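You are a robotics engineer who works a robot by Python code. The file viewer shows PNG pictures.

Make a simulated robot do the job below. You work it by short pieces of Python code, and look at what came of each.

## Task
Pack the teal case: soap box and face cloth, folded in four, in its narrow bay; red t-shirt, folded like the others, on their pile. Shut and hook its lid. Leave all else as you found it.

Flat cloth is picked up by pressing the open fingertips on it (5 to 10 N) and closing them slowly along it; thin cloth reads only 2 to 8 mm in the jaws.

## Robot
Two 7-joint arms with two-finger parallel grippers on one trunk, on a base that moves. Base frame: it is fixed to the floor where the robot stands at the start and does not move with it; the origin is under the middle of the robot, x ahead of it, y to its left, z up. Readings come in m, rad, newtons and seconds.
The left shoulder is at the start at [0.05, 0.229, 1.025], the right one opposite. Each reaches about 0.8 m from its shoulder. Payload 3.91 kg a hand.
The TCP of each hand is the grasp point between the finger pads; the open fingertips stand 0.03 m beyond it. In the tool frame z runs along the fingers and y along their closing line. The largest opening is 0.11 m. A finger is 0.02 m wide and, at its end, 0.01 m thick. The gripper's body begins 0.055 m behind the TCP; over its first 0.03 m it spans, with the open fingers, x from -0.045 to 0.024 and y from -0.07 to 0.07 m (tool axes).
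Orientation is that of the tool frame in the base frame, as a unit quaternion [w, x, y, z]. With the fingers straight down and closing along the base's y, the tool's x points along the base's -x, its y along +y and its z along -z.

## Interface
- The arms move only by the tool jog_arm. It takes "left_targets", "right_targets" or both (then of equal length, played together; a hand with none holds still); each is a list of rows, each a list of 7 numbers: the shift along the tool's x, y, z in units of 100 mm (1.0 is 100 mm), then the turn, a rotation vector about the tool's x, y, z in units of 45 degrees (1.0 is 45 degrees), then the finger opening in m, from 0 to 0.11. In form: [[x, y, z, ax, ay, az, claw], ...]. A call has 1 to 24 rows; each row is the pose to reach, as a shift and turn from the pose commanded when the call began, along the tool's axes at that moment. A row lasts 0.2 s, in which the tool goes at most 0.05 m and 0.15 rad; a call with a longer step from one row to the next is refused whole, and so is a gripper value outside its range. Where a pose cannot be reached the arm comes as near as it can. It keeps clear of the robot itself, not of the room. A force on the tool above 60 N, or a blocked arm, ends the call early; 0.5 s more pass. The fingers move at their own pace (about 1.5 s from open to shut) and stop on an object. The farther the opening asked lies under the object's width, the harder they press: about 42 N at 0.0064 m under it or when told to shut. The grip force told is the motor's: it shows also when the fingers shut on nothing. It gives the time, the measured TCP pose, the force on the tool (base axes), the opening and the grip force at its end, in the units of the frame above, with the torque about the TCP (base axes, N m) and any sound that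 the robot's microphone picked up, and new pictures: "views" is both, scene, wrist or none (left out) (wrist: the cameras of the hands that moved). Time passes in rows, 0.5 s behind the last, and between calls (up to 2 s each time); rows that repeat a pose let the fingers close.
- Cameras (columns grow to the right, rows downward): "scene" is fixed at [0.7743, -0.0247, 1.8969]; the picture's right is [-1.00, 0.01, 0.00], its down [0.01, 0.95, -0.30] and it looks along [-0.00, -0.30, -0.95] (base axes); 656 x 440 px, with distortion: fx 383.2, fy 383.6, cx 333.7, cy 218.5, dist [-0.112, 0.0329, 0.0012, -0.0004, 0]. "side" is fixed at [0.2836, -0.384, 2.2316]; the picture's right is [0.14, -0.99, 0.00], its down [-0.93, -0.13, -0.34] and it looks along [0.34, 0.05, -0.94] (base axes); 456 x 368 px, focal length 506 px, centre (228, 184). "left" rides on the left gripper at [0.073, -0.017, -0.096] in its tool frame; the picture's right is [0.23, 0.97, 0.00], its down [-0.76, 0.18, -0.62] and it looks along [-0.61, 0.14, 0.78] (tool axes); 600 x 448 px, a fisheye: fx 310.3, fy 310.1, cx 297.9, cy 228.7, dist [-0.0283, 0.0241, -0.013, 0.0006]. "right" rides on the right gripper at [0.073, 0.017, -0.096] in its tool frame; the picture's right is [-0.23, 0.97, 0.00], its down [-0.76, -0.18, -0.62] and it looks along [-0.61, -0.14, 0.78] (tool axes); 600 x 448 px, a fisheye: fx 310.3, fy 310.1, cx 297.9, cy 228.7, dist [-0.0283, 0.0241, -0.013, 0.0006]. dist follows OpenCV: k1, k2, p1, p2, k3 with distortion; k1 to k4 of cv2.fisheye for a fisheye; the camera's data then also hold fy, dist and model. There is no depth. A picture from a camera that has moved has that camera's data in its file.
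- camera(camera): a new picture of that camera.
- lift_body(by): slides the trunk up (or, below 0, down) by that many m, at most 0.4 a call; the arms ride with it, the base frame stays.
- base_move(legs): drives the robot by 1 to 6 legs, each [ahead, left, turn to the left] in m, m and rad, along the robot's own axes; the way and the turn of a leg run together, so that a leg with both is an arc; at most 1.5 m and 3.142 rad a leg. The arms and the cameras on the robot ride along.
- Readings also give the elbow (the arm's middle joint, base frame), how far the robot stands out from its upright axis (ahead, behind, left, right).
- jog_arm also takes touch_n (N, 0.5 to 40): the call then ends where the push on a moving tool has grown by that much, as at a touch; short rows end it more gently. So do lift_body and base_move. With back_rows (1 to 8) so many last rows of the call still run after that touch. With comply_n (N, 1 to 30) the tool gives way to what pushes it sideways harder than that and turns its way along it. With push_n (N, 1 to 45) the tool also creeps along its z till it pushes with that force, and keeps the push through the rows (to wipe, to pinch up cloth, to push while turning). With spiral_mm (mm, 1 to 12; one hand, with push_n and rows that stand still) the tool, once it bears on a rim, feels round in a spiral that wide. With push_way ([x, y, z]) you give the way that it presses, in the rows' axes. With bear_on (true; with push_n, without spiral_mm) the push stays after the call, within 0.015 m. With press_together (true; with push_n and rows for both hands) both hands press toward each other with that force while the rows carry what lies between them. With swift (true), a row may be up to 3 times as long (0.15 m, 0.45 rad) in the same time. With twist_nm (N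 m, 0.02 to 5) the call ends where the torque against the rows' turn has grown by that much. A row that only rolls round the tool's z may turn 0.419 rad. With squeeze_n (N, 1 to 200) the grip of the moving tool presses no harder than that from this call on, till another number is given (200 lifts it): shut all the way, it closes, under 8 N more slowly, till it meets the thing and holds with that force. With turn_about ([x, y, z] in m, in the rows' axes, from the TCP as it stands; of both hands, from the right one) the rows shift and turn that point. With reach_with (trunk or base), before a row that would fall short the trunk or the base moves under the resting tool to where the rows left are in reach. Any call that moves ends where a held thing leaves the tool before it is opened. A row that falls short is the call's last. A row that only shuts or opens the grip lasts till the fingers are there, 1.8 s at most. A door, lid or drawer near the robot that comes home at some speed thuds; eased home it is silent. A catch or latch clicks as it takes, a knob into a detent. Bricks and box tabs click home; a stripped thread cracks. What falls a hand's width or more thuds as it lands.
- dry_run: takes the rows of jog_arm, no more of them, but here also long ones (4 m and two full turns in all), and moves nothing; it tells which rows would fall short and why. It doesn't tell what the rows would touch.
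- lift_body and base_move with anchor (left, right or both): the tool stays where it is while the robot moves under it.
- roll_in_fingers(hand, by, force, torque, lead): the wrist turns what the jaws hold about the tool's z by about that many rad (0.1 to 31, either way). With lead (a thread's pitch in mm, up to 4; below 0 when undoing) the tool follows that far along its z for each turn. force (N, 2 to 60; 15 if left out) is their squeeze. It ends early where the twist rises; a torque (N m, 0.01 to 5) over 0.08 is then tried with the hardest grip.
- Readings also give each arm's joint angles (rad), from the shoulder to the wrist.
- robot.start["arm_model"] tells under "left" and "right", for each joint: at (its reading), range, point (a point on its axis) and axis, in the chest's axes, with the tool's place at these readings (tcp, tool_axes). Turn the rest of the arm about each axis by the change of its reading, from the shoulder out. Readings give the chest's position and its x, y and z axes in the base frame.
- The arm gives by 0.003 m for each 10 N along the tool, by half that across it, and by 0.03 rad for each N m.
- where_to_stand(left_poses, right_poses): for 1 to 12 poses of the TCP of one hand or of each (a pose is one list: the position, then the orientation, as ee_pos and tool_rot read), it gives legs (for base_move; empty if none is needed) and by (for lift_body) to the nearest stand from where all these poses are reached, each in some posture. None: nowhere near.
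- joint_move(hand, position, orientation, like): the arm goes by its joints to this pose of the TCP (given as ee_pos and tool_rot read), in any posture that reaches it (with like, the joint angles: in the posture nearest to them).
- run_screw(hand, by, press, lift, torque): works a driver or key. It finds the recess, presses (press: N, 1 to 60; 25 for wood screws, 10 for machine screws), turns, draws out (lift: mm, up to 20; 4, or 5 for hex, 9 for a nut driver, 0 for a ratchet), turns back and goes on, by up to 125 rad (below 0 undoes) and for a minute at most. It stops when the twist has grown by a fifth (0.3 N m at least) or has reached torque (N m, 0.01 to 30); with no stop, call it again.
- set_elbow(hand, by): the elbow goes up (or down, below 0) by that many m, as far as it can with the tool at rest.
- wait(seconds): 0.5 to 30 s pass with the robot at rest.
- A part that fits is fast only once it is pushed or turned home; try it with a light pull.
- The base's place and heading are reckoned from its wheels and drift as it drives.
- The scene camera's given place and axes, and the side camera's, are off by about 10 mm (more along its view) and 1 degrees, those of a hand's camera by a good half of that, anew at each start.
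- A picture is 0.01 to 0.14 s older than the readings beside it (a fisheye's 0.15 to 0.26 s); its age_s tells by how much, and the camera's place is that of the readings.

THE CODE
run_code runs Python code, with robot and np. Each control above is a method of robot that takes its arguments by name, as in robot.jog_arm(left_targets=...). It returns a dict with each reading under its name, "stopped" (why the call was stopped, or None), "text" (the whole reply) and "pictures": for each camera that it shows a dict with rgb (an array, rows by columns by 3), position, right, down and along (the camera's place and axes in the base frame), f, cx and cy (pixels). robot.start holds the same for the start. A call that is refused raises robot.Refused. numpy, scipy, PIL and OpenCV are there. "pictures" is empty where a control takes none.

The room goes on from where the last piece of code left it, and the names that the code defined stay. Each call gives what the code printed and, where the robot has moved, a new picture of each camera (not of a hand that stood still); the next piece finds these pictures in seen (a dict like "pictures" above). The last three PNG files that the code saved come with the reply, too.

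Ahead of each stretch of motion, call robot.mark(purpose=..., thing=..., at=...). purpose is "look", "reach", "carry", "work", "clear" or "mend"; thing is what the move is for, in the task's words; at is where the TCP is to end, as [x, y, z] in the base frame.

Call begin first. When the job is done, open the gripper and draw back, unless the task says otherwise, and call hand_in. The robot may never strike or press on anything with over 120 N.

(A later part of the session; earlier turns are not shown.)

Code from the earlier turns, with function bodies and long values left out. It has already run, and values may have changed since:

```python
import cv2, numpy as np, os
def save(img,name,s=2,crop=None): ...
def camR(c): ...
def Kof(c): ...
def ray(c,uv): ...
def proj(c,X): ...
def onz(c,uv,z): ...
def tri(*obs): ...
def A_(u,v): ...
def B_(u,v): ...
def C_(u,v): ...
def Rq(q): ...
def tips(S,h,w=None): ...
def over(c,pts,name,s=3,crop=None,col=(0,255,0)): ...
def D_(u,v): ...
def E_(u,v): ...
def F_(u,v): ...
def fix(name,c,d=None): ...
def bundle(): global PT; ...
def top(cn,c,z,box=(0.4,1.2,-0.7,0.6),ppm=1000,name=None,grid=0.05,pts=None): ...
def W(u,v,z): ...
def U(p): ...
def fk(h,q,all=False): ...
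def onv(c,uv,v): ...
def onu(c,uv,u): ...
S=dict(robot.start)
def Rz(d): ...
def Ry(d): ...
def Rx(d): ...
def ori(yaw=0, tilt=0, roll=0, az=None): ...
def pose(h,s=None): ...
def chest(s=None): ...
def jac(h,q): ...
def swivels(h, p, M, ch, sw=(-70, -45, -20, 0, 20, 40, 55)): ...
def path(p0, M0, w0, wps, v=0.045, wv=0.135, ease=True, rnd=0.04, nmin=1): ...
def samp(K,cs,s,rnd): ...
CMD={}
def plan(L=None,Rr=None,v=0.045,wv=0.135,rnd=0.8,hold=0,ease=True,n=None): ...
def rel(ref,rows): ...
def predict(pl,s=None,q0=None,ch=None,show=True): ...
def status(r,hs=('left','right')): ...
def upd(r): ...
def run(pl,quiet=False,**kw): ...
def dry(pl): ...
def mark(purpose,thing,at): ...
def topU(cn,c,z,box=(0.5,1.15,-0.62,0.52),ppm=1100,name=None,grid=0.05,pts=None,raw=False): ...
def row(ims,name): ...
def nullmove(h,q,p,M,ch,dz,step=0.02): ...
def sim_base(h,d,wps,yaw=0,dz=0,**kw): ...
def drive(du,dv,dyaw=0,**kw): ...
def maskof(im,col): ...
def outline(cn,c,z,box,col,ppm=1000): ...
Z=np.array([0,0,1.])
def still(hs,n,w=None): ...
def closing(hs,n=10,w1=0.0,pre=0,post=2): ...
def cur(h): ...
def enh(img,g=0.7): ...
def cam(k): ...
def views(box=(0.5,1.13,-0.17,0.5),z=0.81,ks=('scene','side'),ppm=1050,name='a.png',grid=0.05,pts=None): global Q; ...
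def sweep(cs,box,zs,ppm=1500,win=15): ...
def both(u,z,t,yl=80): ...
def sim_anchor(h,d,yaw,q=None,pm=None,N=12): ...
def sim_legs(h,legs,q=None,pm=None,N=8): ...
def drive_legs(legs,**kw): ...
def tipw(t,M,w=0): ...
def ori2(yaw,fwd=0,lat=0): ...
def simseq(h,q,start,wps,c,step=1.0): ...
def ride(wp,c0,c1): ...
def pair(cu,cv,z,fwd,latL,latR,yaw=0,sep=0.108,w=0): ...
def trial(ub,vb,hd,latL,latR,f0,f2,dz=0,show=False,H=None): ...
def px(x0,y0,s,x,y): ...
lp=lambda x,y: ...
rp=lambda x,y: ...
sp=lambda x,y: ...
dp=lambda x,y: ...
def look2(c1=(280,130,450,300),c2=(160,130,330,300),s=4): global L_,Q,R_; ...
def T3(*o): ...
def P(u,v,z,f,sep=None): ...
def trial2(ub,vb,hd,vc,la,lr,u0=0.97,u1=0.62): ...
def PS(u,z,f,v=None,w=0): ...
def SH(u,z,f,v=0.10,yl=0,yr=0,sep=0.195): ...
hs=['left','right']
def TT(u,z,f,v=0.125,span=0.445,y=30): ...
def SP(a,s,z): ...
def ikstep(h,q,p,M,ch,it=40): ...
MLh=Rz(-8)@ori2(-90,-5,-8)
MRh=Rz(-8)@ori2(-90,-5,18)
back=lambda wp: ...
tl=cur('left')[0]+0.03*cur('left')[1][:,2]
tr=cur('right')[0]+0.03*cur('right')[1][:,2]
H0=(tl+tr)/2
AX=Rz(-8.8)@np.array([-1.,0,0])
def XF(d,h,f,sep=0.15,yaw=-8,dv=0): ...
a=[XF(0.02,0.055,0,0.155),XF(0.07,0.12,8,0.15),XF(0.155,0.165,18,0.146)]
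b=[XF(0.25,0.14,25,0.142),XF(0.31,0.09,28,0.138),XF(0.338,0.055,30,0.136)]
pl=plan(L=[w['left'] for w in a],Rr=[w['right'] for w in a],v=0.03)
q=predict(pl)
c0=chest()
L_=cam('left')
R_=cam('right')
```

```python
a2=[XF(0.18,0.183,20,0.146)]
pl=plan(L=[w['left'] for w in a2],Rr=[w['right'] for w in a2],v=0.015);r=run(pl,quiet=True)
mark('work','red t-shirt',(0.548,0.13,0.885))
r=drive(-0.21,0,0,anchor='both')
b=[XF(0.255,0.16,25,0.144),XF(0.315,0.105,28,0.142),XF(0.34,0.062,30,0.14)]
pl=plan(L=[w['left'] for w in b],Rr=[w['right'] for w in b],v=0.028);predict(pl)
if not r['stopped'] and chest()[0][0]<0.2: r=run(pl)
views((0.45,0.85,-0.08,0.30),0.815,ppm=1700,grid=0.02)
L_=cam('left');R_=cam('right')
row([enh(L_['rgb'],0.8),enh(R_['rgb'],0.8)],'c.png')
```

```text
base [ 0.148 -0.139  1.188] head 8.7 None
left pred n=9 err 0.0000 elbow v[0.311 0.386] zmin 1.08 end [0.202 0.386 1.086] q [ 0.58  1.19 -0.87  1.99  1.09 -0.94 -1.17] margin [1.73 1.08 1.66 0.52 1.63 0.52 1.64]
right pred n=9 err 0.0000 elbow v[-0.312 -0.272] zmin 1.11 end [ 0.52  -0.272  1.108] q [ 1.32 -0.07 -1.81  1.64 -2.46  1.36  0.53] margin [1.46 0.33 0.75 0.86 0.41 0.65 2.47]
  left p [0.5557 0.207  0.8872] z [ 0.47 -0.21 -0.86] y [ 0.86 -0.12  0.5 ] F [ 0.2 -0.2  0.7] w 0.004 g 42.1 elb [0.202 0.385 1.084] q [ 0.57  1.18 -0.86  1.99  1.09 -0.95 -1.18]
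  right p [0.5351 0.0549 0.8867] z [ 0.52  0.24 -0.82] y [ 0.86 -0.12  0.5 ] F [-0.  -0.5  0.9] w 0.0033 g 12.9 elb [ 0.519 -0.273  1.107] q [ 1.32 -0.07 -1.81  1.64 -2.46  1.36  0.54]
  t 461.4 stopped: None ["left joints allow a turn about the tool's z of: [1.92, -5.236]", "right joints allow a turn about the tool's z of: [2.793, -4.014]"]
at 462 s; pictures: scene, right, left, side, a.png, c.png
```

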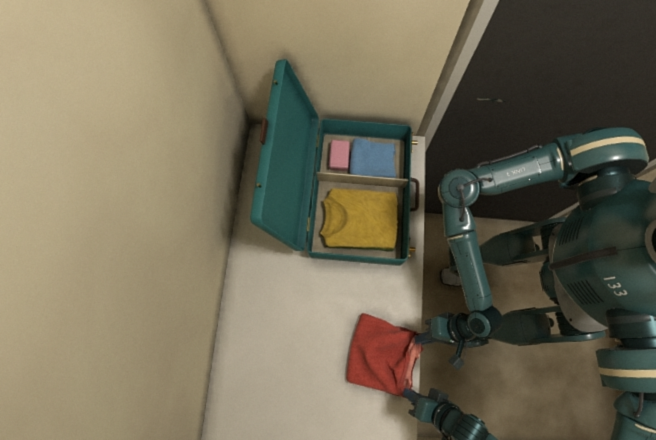

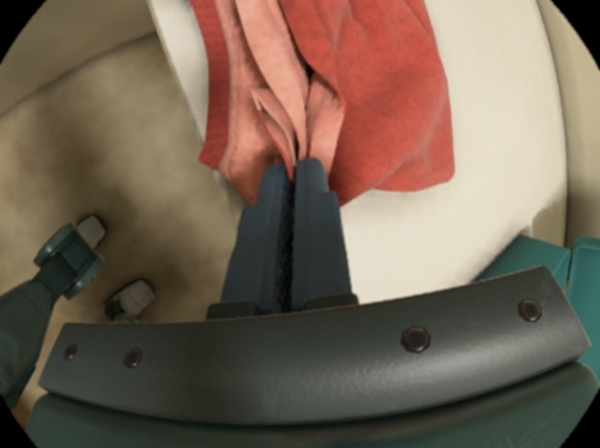

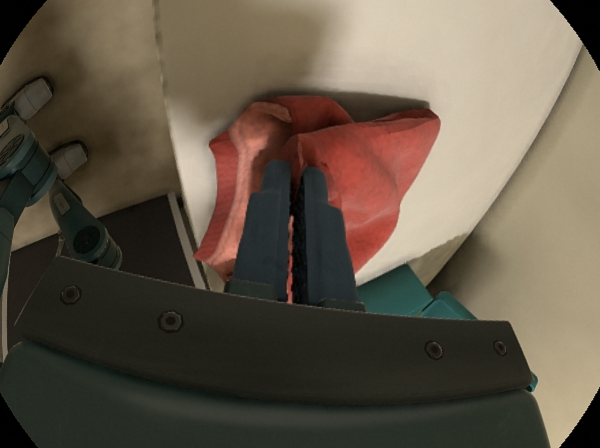

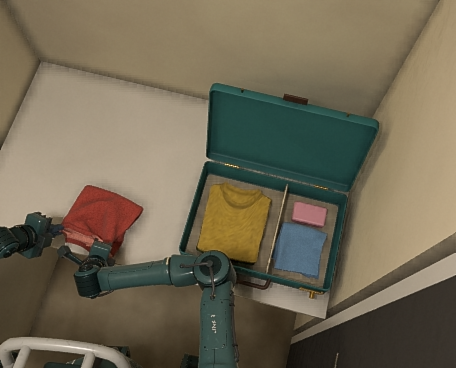

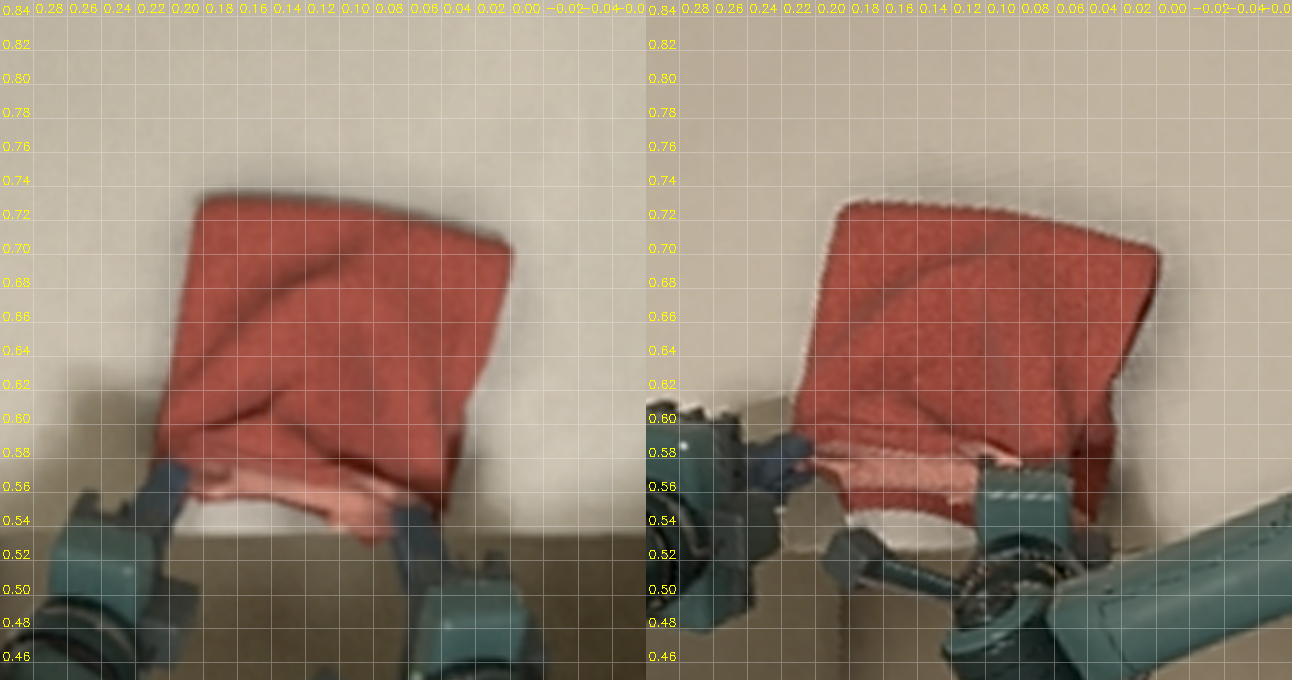

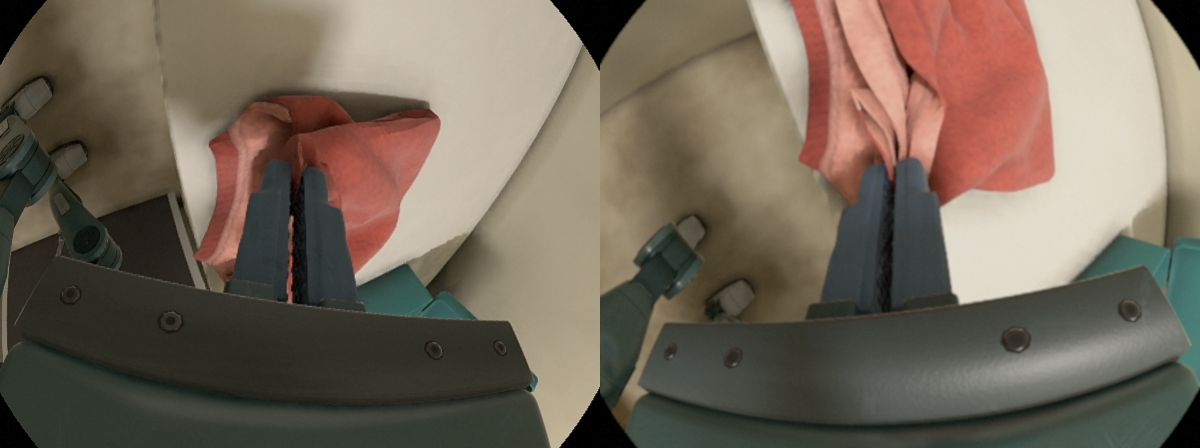

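```python
b=[XF(0.337,0.034,32,0.146)]
pl=plan(L=[w['left'] for w in b],Rr=[w['right'] for w in b],v=0.015);r=run(pl,quiet=True)
pL,ML,_=cur('left');pR,MR,_=cur('right')
mark('reach','red t-shirt',(0.745,0.095,0.86))
p0=still(hs,2,w=0.02)
ML2=ori2(-90,12,-8);MR2=ori2(-90,12,18)
L=[(pL-0.028*ML[:,2],ML,0.024),tipw((0.58,0.195,0.90),Rz(-6)@ori2(-90,24,-8),0.02),tipw((0.72,0.165,0.89),ML2,0.006),tipw((0.762,0.158,0.855),ML2,0.006)]
Rr=[(pR-0.028*MR[:,2],MR,0.024),tipw((0.56,0.055,0.90),Rz(-6)@ori2(-90,24,18),0.02),tipw((0.70,0.035,0.89),MR2,0.006),tipw((0.745,0.032,0.855),MR2,0.006)]
pl=plan(L=L,Rr=Rr,v=0.04);predict(pl);dry(pl)
r=run({h:p0[h]+pl[h] for h in hs})
views((0.45,0.85,-0.08,0.30),0.815,ppm=1700,grid=0.02)
L_=cam('left');R_=cam('right')
row([enh(topU(k,c,0.805,(0.48,0.80,-0.04,0.26),2150,grid=0.02),0.8) for k,c in(('left',L_),('right',R_))],'b.png')
```

```text
left pred n=9 err 0.0001 elbow v[0.229 0.387] zmin 1.06 end [0.419 0.229 1.075] q [ 1.14  0.36 -0.98  0.83  1.09 -1.35 -1.41] margin [1.67 0.76 1.58 0.52 1.7  0.55 1.6 ]
right pred n=9 err 0.0001 elbow v[-0.316 -0.270] zmin 1.10 end [ 0.519 -0.27   1.111] q [ 1.31 -0.08 -1.54  0.73 -1.77  1.04 -0.63] margin [1.58 0.32 0.71 0.7  0.34 0.63 2.37]
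left dry: every row is in reach
right dry: every row is in reach
  left p [0.755  0.1623 0.8846] z [ 0.2  -0.14 -0.97] y [0.98 0.   0.21] F [-0.2 -0.3  0.6] w 0.0057 g 0.0 elb [0.419 0.229 1.074] q [ 1.13  0.36 -0.97  0.83  1.08 -1.36 -1.4 ]
  right p [0.7393 0.0237 0.8839] z [ 0.2   0.31 -0.93] y [ 0.98 -0.    0.21] F [ 0.2 -0.2  1.2] w 0.0066 g 0.1 elb [ 0.518 -0.269  1.11 ] q [ 1.31 -0.08 -1.53  0.74 -1.78  1.04 -0.63]
  t 466.4 stopped: None ["left joints allow a turn about the tool's z of: [1.571, -4.538]", "right joints allow a turn about the tool's z of: [3.665, -2.269]"]
at 466 s; pictures: scene, right, left, side, a.png, b.png
```

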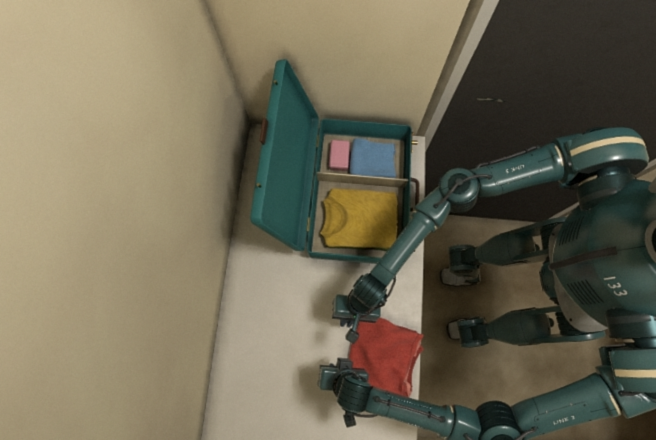

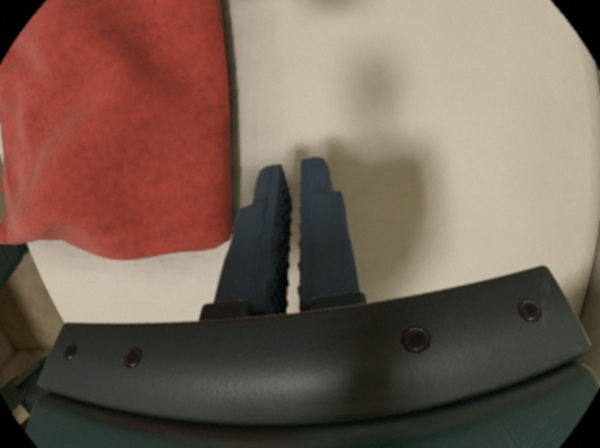

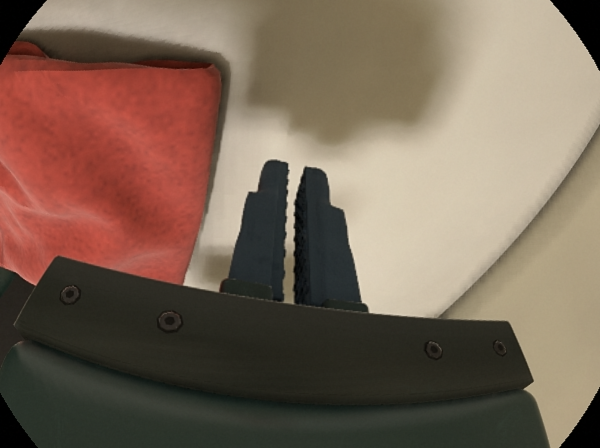

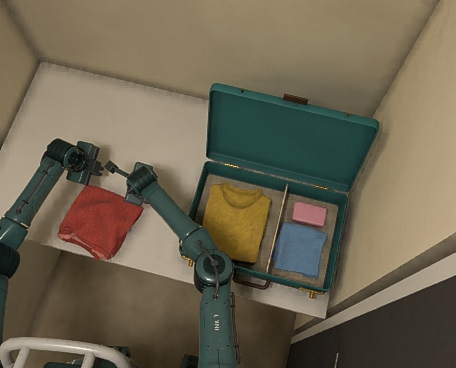

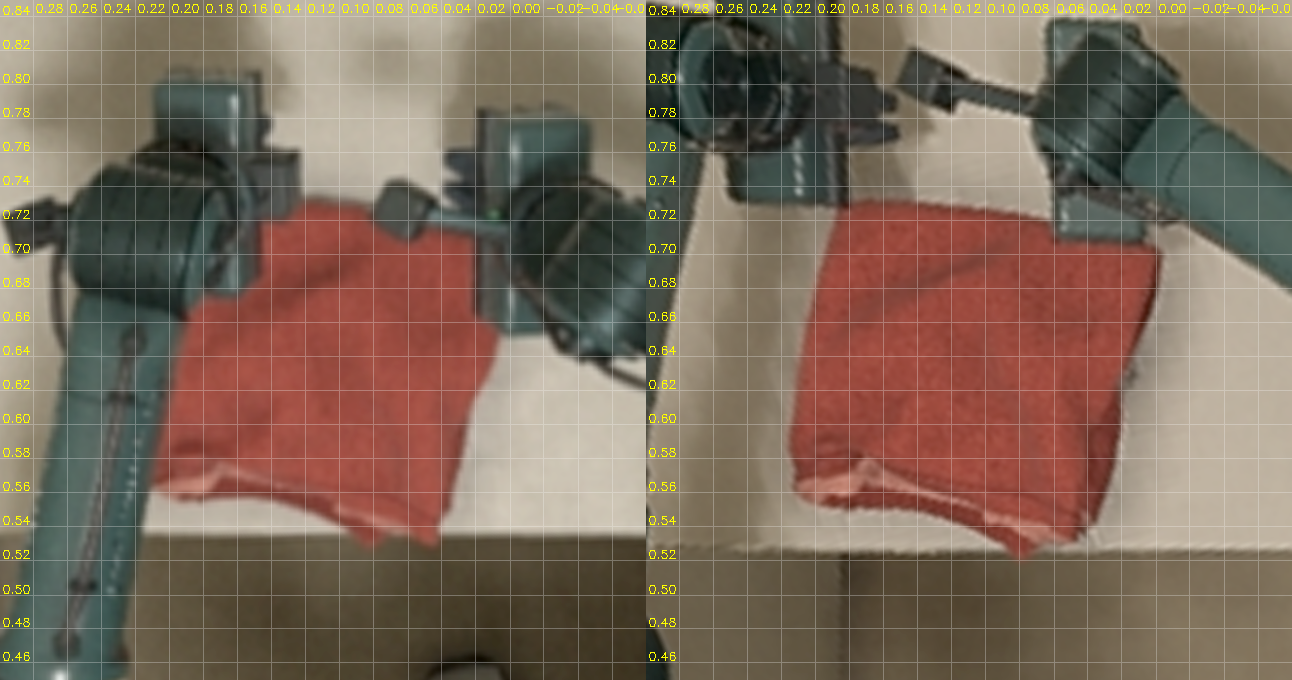

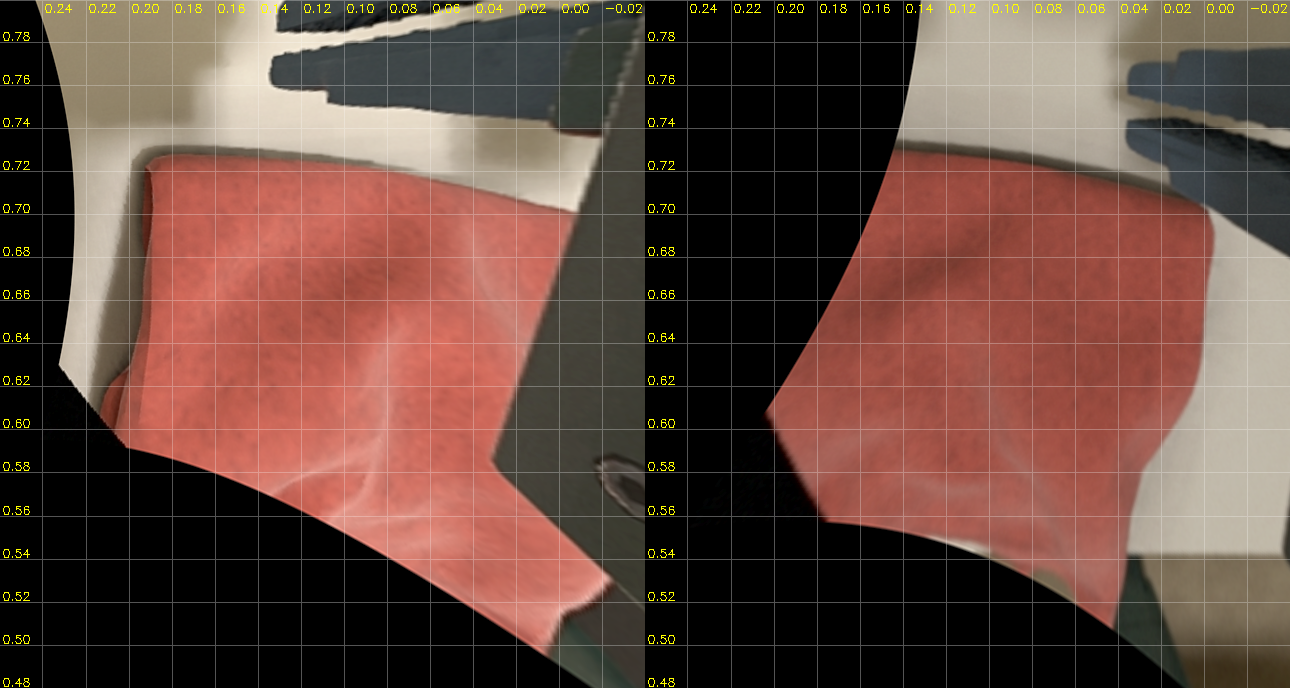

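```python
import inspect
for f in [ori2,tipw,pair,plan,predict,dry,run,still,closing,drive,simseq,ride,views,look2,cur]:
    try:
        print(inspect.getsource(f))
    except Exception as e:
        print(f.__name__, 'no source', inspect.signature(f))
look2((200,60,560,400),(0,0,456,368),2)
```

```text
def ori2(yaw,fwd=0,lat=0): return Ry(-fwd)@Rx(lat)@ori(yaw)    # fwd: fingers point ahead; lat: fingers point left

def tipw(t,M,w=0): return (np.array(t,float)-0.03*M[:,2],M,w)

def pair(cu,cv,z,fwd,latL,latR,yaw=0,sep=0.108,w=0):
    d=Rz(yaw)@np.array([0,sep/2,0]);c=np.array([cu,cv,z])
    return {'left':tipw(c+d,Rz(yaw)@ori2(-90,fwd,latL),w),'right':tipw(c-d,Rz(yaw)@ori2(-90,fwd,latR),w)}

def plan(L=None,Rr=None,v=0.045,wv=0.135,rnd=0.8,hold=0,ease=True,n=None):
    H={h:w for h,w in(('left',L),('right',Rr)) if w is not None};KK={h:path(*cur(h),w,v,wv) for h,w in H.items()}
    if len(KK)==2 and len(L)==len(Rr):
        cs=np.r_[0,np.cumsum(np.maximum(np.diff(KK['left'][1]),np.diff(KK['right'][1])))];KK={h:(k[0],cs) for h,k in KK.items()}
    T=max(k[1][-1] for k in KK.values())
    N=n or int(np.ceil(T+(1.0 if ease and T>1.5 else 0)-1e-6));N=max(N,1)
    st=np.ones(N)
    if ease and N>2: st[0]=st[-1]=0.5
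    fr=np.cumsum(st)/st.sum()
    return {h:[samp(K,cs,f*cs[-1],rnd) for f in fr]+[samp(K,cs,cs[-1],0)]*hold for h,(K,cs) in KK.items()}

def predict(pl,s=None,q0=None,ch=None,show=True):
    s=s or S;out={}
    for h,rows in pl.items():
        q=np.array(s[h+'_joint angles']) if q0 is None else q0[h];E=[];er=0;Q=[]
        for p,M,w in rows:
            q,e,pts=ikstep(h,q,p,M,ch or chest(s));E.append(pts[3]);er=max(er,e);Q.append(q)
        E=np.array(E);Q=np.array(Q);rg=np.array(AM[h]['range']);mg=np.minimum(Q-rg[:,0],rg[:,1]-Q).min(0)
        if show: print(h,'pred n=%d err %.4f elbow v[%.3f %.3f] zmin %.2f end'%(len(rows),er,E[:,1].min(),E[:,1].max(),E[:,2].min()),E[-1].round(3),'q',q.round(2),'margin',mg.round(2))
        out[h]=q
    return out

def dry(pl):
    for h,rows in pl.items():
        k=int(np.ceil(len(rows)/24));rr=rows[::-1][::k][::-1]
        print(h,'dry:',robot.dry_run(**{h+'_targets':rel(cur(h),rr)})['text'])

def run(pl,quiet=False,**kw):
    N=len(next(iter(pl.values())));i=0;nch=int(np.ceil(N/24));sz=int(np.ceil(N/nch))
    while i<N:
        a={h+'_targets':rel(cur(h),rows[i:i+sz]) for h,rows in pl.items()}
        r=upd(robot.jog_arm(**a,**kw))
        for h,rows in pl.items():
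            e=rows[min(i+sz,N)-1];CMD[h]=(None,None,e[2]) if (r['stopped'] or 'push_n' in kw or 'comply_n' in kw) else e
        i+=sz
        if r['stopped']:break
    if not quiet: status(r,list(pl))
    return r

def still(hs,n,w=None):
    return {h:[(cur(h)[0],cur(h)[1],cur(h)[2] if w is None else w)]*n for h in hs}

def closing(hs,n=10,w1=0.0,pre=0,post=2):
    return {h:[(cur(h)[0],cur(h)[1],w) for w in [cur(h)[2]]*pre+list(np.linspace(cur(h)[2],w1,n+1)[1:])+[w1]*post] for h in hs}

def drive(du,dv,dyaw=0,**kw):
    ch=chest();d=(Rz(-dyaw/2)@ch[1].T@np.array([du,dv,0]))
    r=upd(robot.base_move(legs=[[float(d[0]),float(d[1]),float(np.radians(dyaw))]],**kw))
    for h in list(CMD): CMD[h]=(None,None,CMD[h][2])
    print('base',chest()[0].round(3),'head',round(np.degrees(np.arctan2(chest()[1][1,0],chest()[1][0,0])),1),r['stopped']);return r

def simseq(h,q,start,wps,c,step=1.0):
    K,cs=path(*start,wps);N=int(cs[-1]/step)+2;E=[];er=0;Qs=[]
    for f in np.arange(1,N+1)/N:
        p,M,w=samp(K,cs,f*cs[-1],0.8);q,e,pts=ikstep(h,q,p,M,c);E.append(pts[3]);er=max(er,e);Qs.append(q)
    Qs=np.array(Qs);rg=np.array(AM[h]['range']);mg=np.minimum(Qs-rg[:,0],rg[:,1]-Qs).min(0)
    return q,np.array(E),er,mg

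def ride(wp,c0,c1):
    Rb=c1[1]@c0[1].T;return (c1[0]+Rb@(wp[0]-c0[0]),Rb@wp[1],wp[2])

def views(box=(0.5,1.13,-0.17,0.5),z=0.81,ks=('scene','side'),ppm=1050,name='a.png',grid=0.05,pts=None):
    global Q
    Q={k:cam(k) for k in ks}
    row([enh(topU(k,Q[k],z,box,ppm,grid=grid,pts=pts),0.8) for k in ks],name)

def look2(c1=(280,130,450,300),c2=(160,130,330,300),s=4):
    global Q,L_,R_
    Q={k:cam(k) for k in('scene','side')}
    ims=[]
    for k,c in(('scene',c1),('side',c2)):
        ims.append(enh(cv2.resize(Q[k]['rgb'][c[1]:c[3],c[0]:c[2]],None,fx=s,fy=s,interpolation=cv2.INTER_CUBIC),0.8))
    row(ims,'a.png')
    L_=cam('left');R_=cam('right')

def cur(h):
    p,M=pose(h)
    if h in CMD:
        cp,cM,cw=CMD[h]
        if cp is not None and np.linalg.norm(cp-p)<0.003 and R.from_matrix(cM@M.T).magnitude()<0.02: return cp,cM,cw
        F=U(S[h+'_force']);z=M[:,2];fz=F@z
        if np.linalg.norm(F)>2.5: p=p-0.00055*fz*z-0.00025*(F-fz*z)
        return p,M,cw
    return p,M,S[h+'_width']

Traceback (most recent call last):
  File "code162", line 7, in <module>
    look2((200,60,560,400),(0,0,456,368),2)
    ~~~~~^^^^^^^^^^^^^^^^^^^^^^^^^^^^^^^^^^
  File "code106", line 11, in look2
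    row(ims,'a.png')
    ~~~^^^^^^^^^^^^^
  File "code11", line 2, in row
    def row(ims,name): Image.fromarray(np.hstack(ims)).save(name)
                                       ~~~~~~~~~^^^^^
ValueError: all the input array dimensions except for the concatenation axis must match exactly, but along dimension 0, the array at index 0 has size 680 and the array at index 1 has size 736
at 466 s; pictures: none, as the robot has not moved
```

```python
views(box=(0.45,1.0,-0.62,0.35),z=0.82,ks=('scene','side'),ppm=800)
L_=cam('left');R_=cam('right')
row([enh(L_['rgb'],0.8),enh(R_['rgb'],0.8)],'b.png')
views(box=(0.45,0.85,-0.1,0.3),z=0.825,ks=('scene','side'),ppm=1700,name='c.png')
for h in hs: print(h,pose(h)[0].round(3),S[h+'_joint angles'])
print(chest())
```

```text
left [0.755 0.162 0.885] [1.134, 0.36, -0.974, 0.834, 1.082, -1.361, -1.4]
right [0.739 0.024 0.884] [1.311, -0.079, -1.531, 0.735, -1.78, 1.04, -0.632]
(array([ 0.1476, -0.1388,  1.1885]), array([[ 0.9885, -0.1508, -0.    ],
       [ 0.1508,  0.9885,  0.0001],
       [ 0.    , -0.0001,  1.    ]]))
at 466 s; pictures: a.png, b.png, c.png
```

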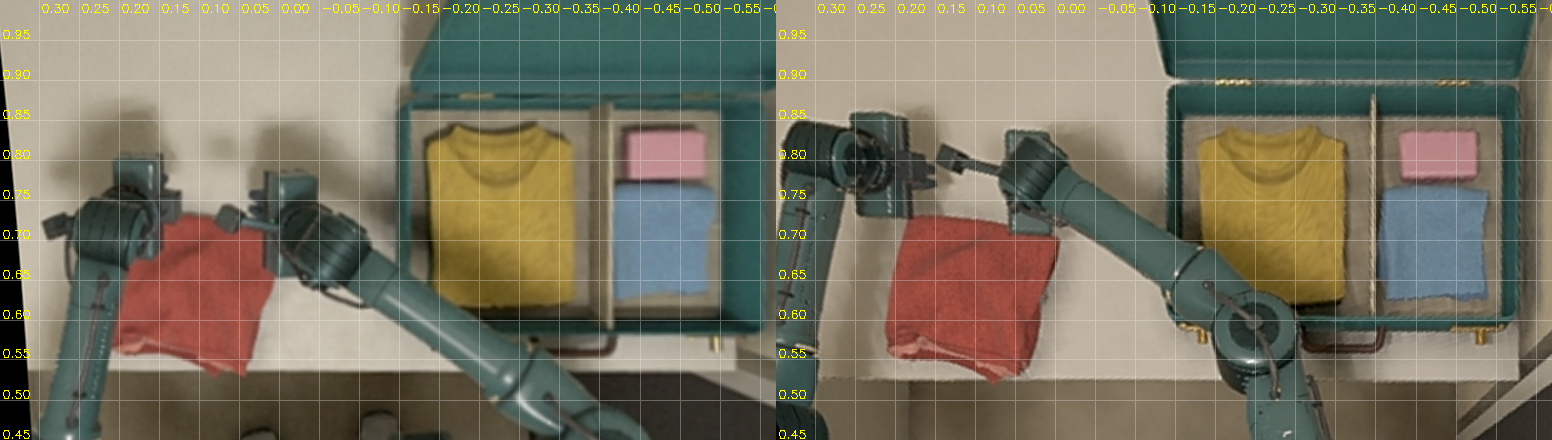

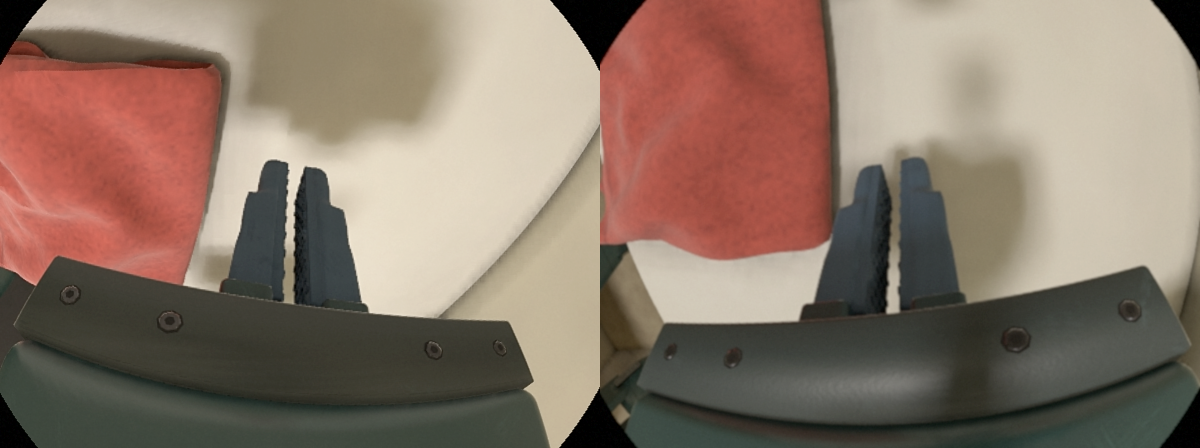

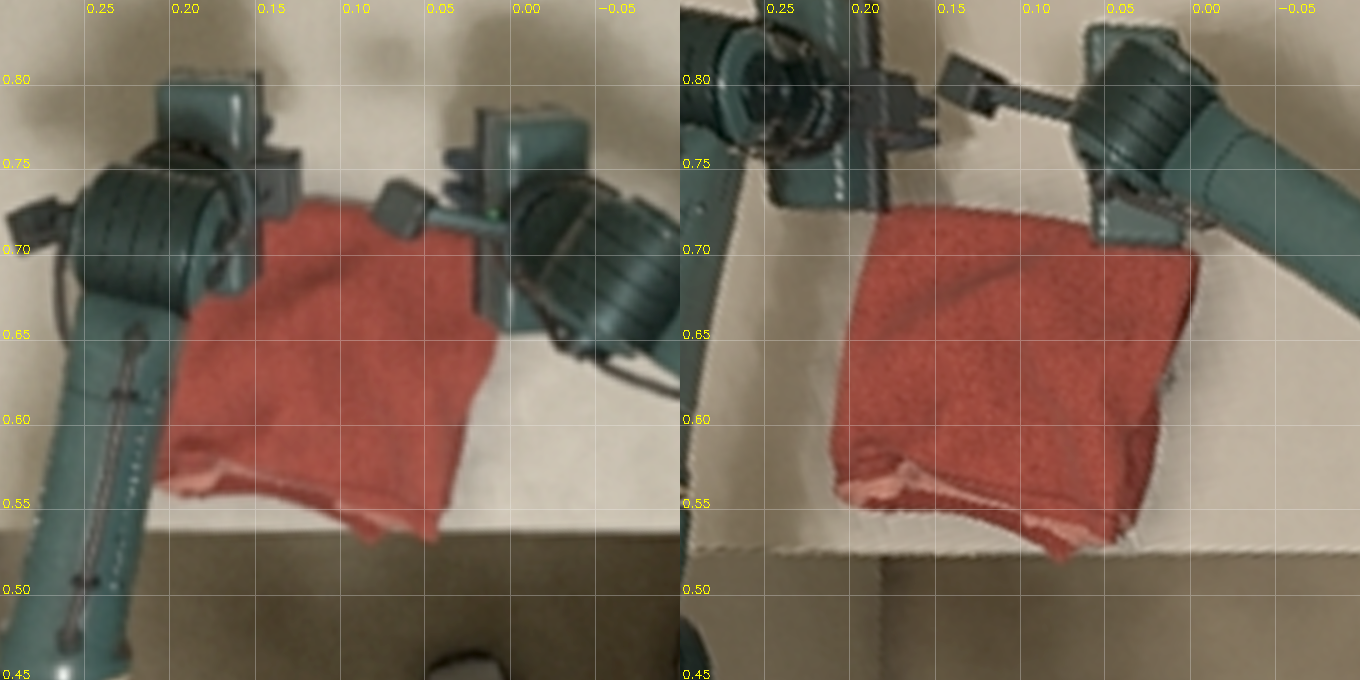

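```python
pl=plan(L=[tipw((.757,.158,.808),ML2,.006),tipw((.683,.157,.808),ML2,.006)],
        Rr=[tipw((.738,.035,.808),MR2,.006),tipw((.683,.037,.808),MR2,.006)],v=0.014,rnd=0.5)
predict(pl);dry(pl)
for p,M,w in pl['left']: print((p+.03*M[:,2]).round(3),end=' ')
print()
for p,M,w in pl['right']: print((p+.03*M[:,2]).round(3),end=' ')
```

```text
left pred n=10 err 0.0001 elbow v[0.223 0.284] zmin 1.03 end [0.353 0.284 1.031] q [ 0.9   0.59 -0.98  1.29  1.05 -1.33 -1.21] margin [1.84 0.74 1.58 0.75 1.78 0.66 1.57]
right pred n=10 err 0.0002 elbow v[-0.296 -0.259] zmin 1.08 end [ 0.518 -0.296  1.085] q [ 1.23  0.01 -1.63  1.02 -1.92  0.98 -0.36] margin [1.67 0.28 0.93 0.62 0.94 0.98 2.34]
left dry: every row is in reach
right dry: every row is in reach
[0.761 0.158 0.848] [0.76  0.158 0.835] [0.758 0.158 0.822] [0.755 0.158 0.81 ] [0.744 0.158 0.808] [0.73  0.158 0.808] [0.717 0.157 0.808] [0.703 0.157 0.808] [0.69  0.157 0.808] [0.683 0.157 0.808] 
[0.744 0.032 0.848] [0.742 0.033 0.835] [0.74  0.034 0.822] [0.737 0.035 0.81 ] [0.728 0.035 0.808] [0.718 0.036 0.808] [0.708 0.036 0.808] [0.698 0.036 0.808] [0.688 0.037 0.808] [0.683 0.037 0.808]
at 466 s; pictures: scene, side
```

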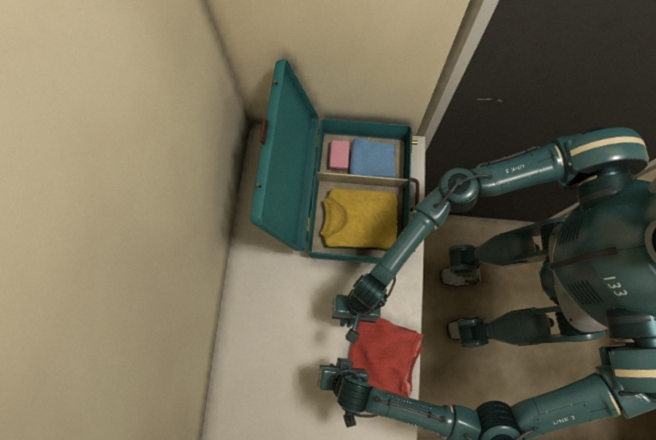

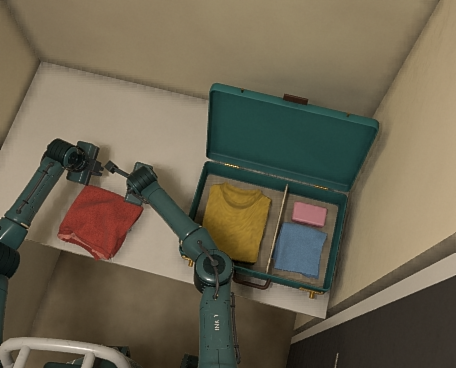

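```python
mark('work','red t-shirt',(.677,.097,.838))
r=run(pl)
views(box=(0.42,0.82,-0.1,0.3),z=0.825,ks=('scene','side'),ppm=1700,name='c.png')
L_=cam('left');R_=cam('right')
row([enh(L_['rgb'],0.8),enh(R_['rgb'],0.8)],'b.png')
```

```text
left p [0.6766 0.1611 0.8376] z [ 0.21 -0.14 -0.97] y [0.98 0.   0.21] F [-0.  -0.6  0.6] w 0.0057 g 0.1 elb [0.354 0.286 1.034] q [ 0.91  0.6  -1.    1.29  1.07 -1.32 -1.2 ]
  right p [0.6768 0.0282 0.8364] z [ 0.2   0.31 -0.93] y [ 0.98 -0.    0.21] F [ 0.2 -0.6  0.8] w 0.0066 g 0.0 elb [ 0.518 -0.297  1.085] q [ 1.23  0.01 -1.63  1.03 -1.93  0.97 -0.35]
  t 468.8 stopped: None ["left joints allow a turn about the tool's z of: [1.745, -5.061]", "right joints allow a turn about the tool's z of: [3.84, -2.618]"]
at 469 s; pictures: scene, right, left, side, c.png, b.png
```

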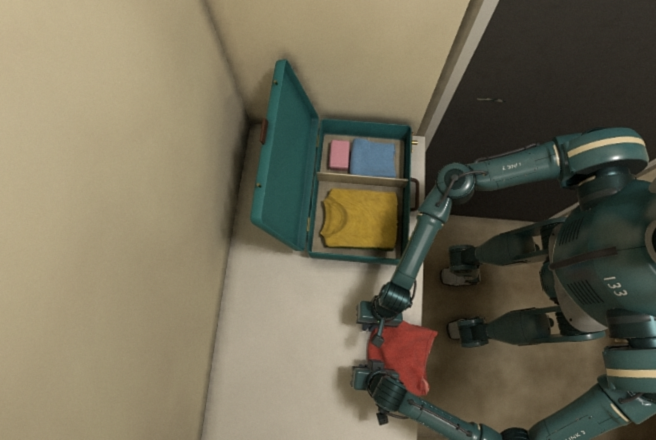

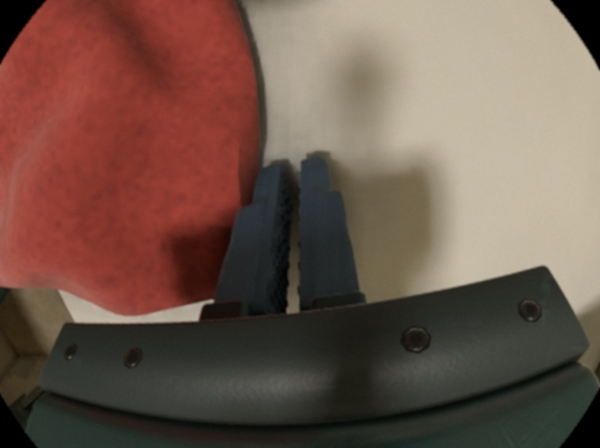

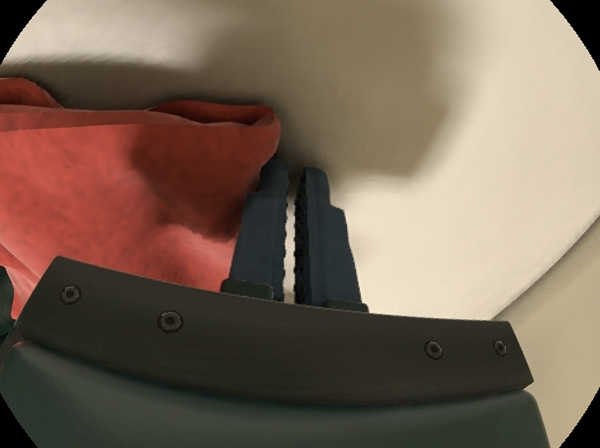

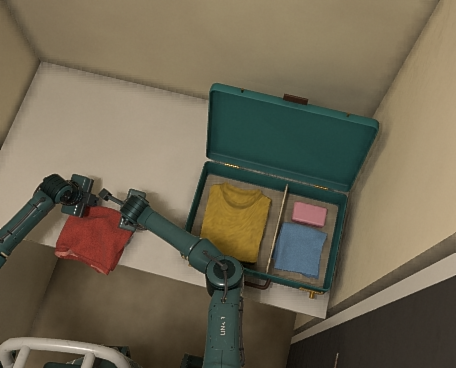

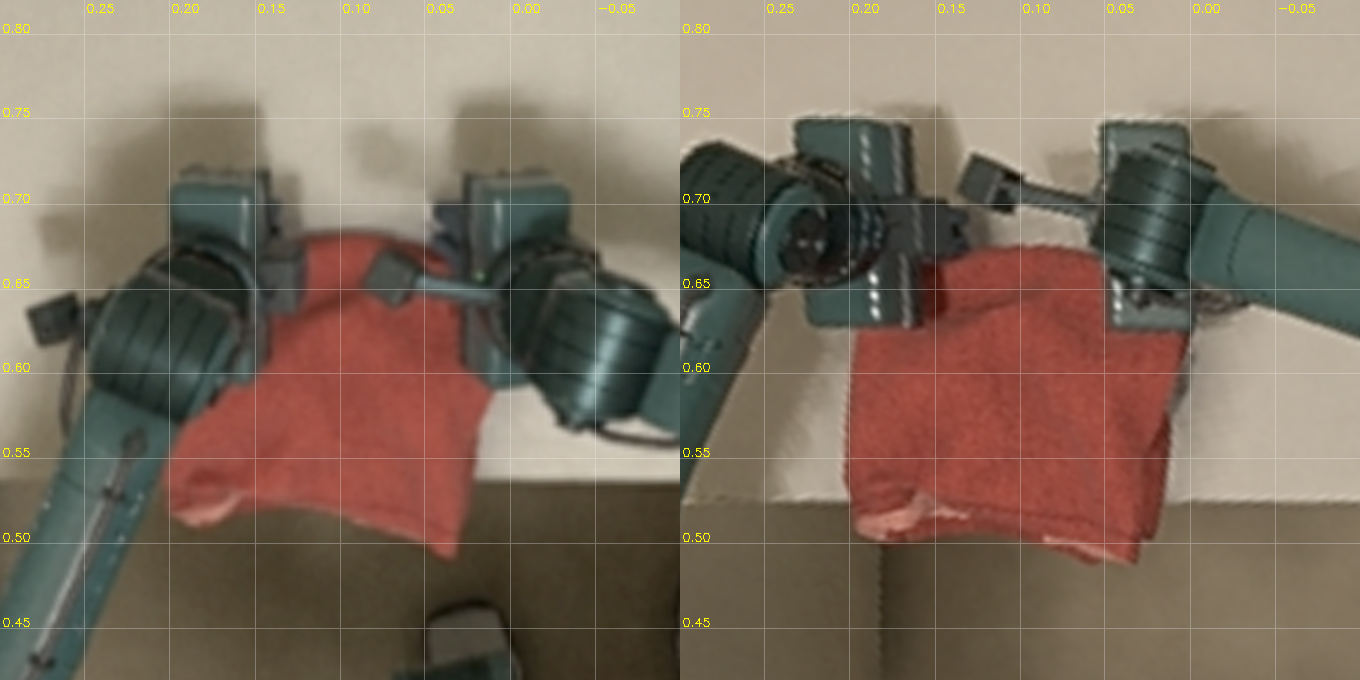

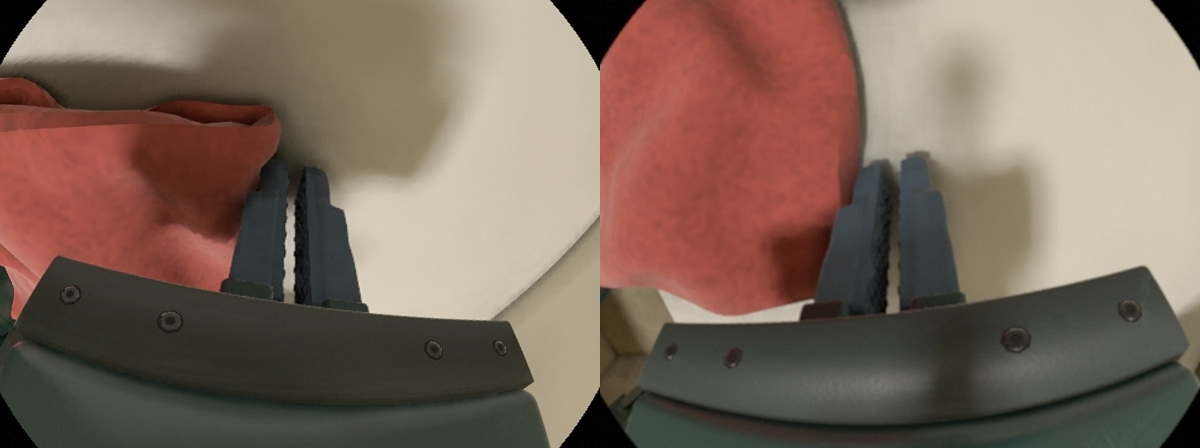

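```python
mark('work','red t-shirt',(.652,.16,.838))
pl=plan(L=[tipw((.657,.157,.808),ML2,.006)],Rr=[tipw((.673,.037,.808),MR2,.006)],v=0.012)
r=run(pl)
views(box=(0.42,0.82,-0.1,0.3),z=0.825,ks=('scene','side'),ppm=1700,name='c.png')
L_=cam('left');R_=cam('right')
row([enh(L_['rgb'],0.8),enh(R_['rgb'],0.8)],'b.png')
```

```text
left p [0.6502 0.1611 0.8372] z [ 0.21 -0.13 -0.97] y [0.98 0.   0.21] F [ 0.3 -0.2  0.8] w 0.0057 g 0.1 elb [0.333 0.302 1.031] q [ 0.86  0.67 -1.    1.43  1.06 -1.32 -1.14]
  right p [0.6672 0.0277 0.8363] z [ 0.2   0.31 -0.93] y [ 0.98 -0.    0.21] F [ 0.2 -0.3  1.2] w 0.0066 g 0.2 elb [ 0.519 -0.302  1.084] q [ 1.23  0.03 -1.64  1.08 -1.95  0.98 -0.31]
  t 470.0 stopped: None ["left joints allow a turn about the tool's z of: [1.92, -5.061]", "right joints allow a turn about the tool's z of: [3.665, -2.618]"]
at 470 s; pictures: scene, right, left, side, c.png, b.png
```

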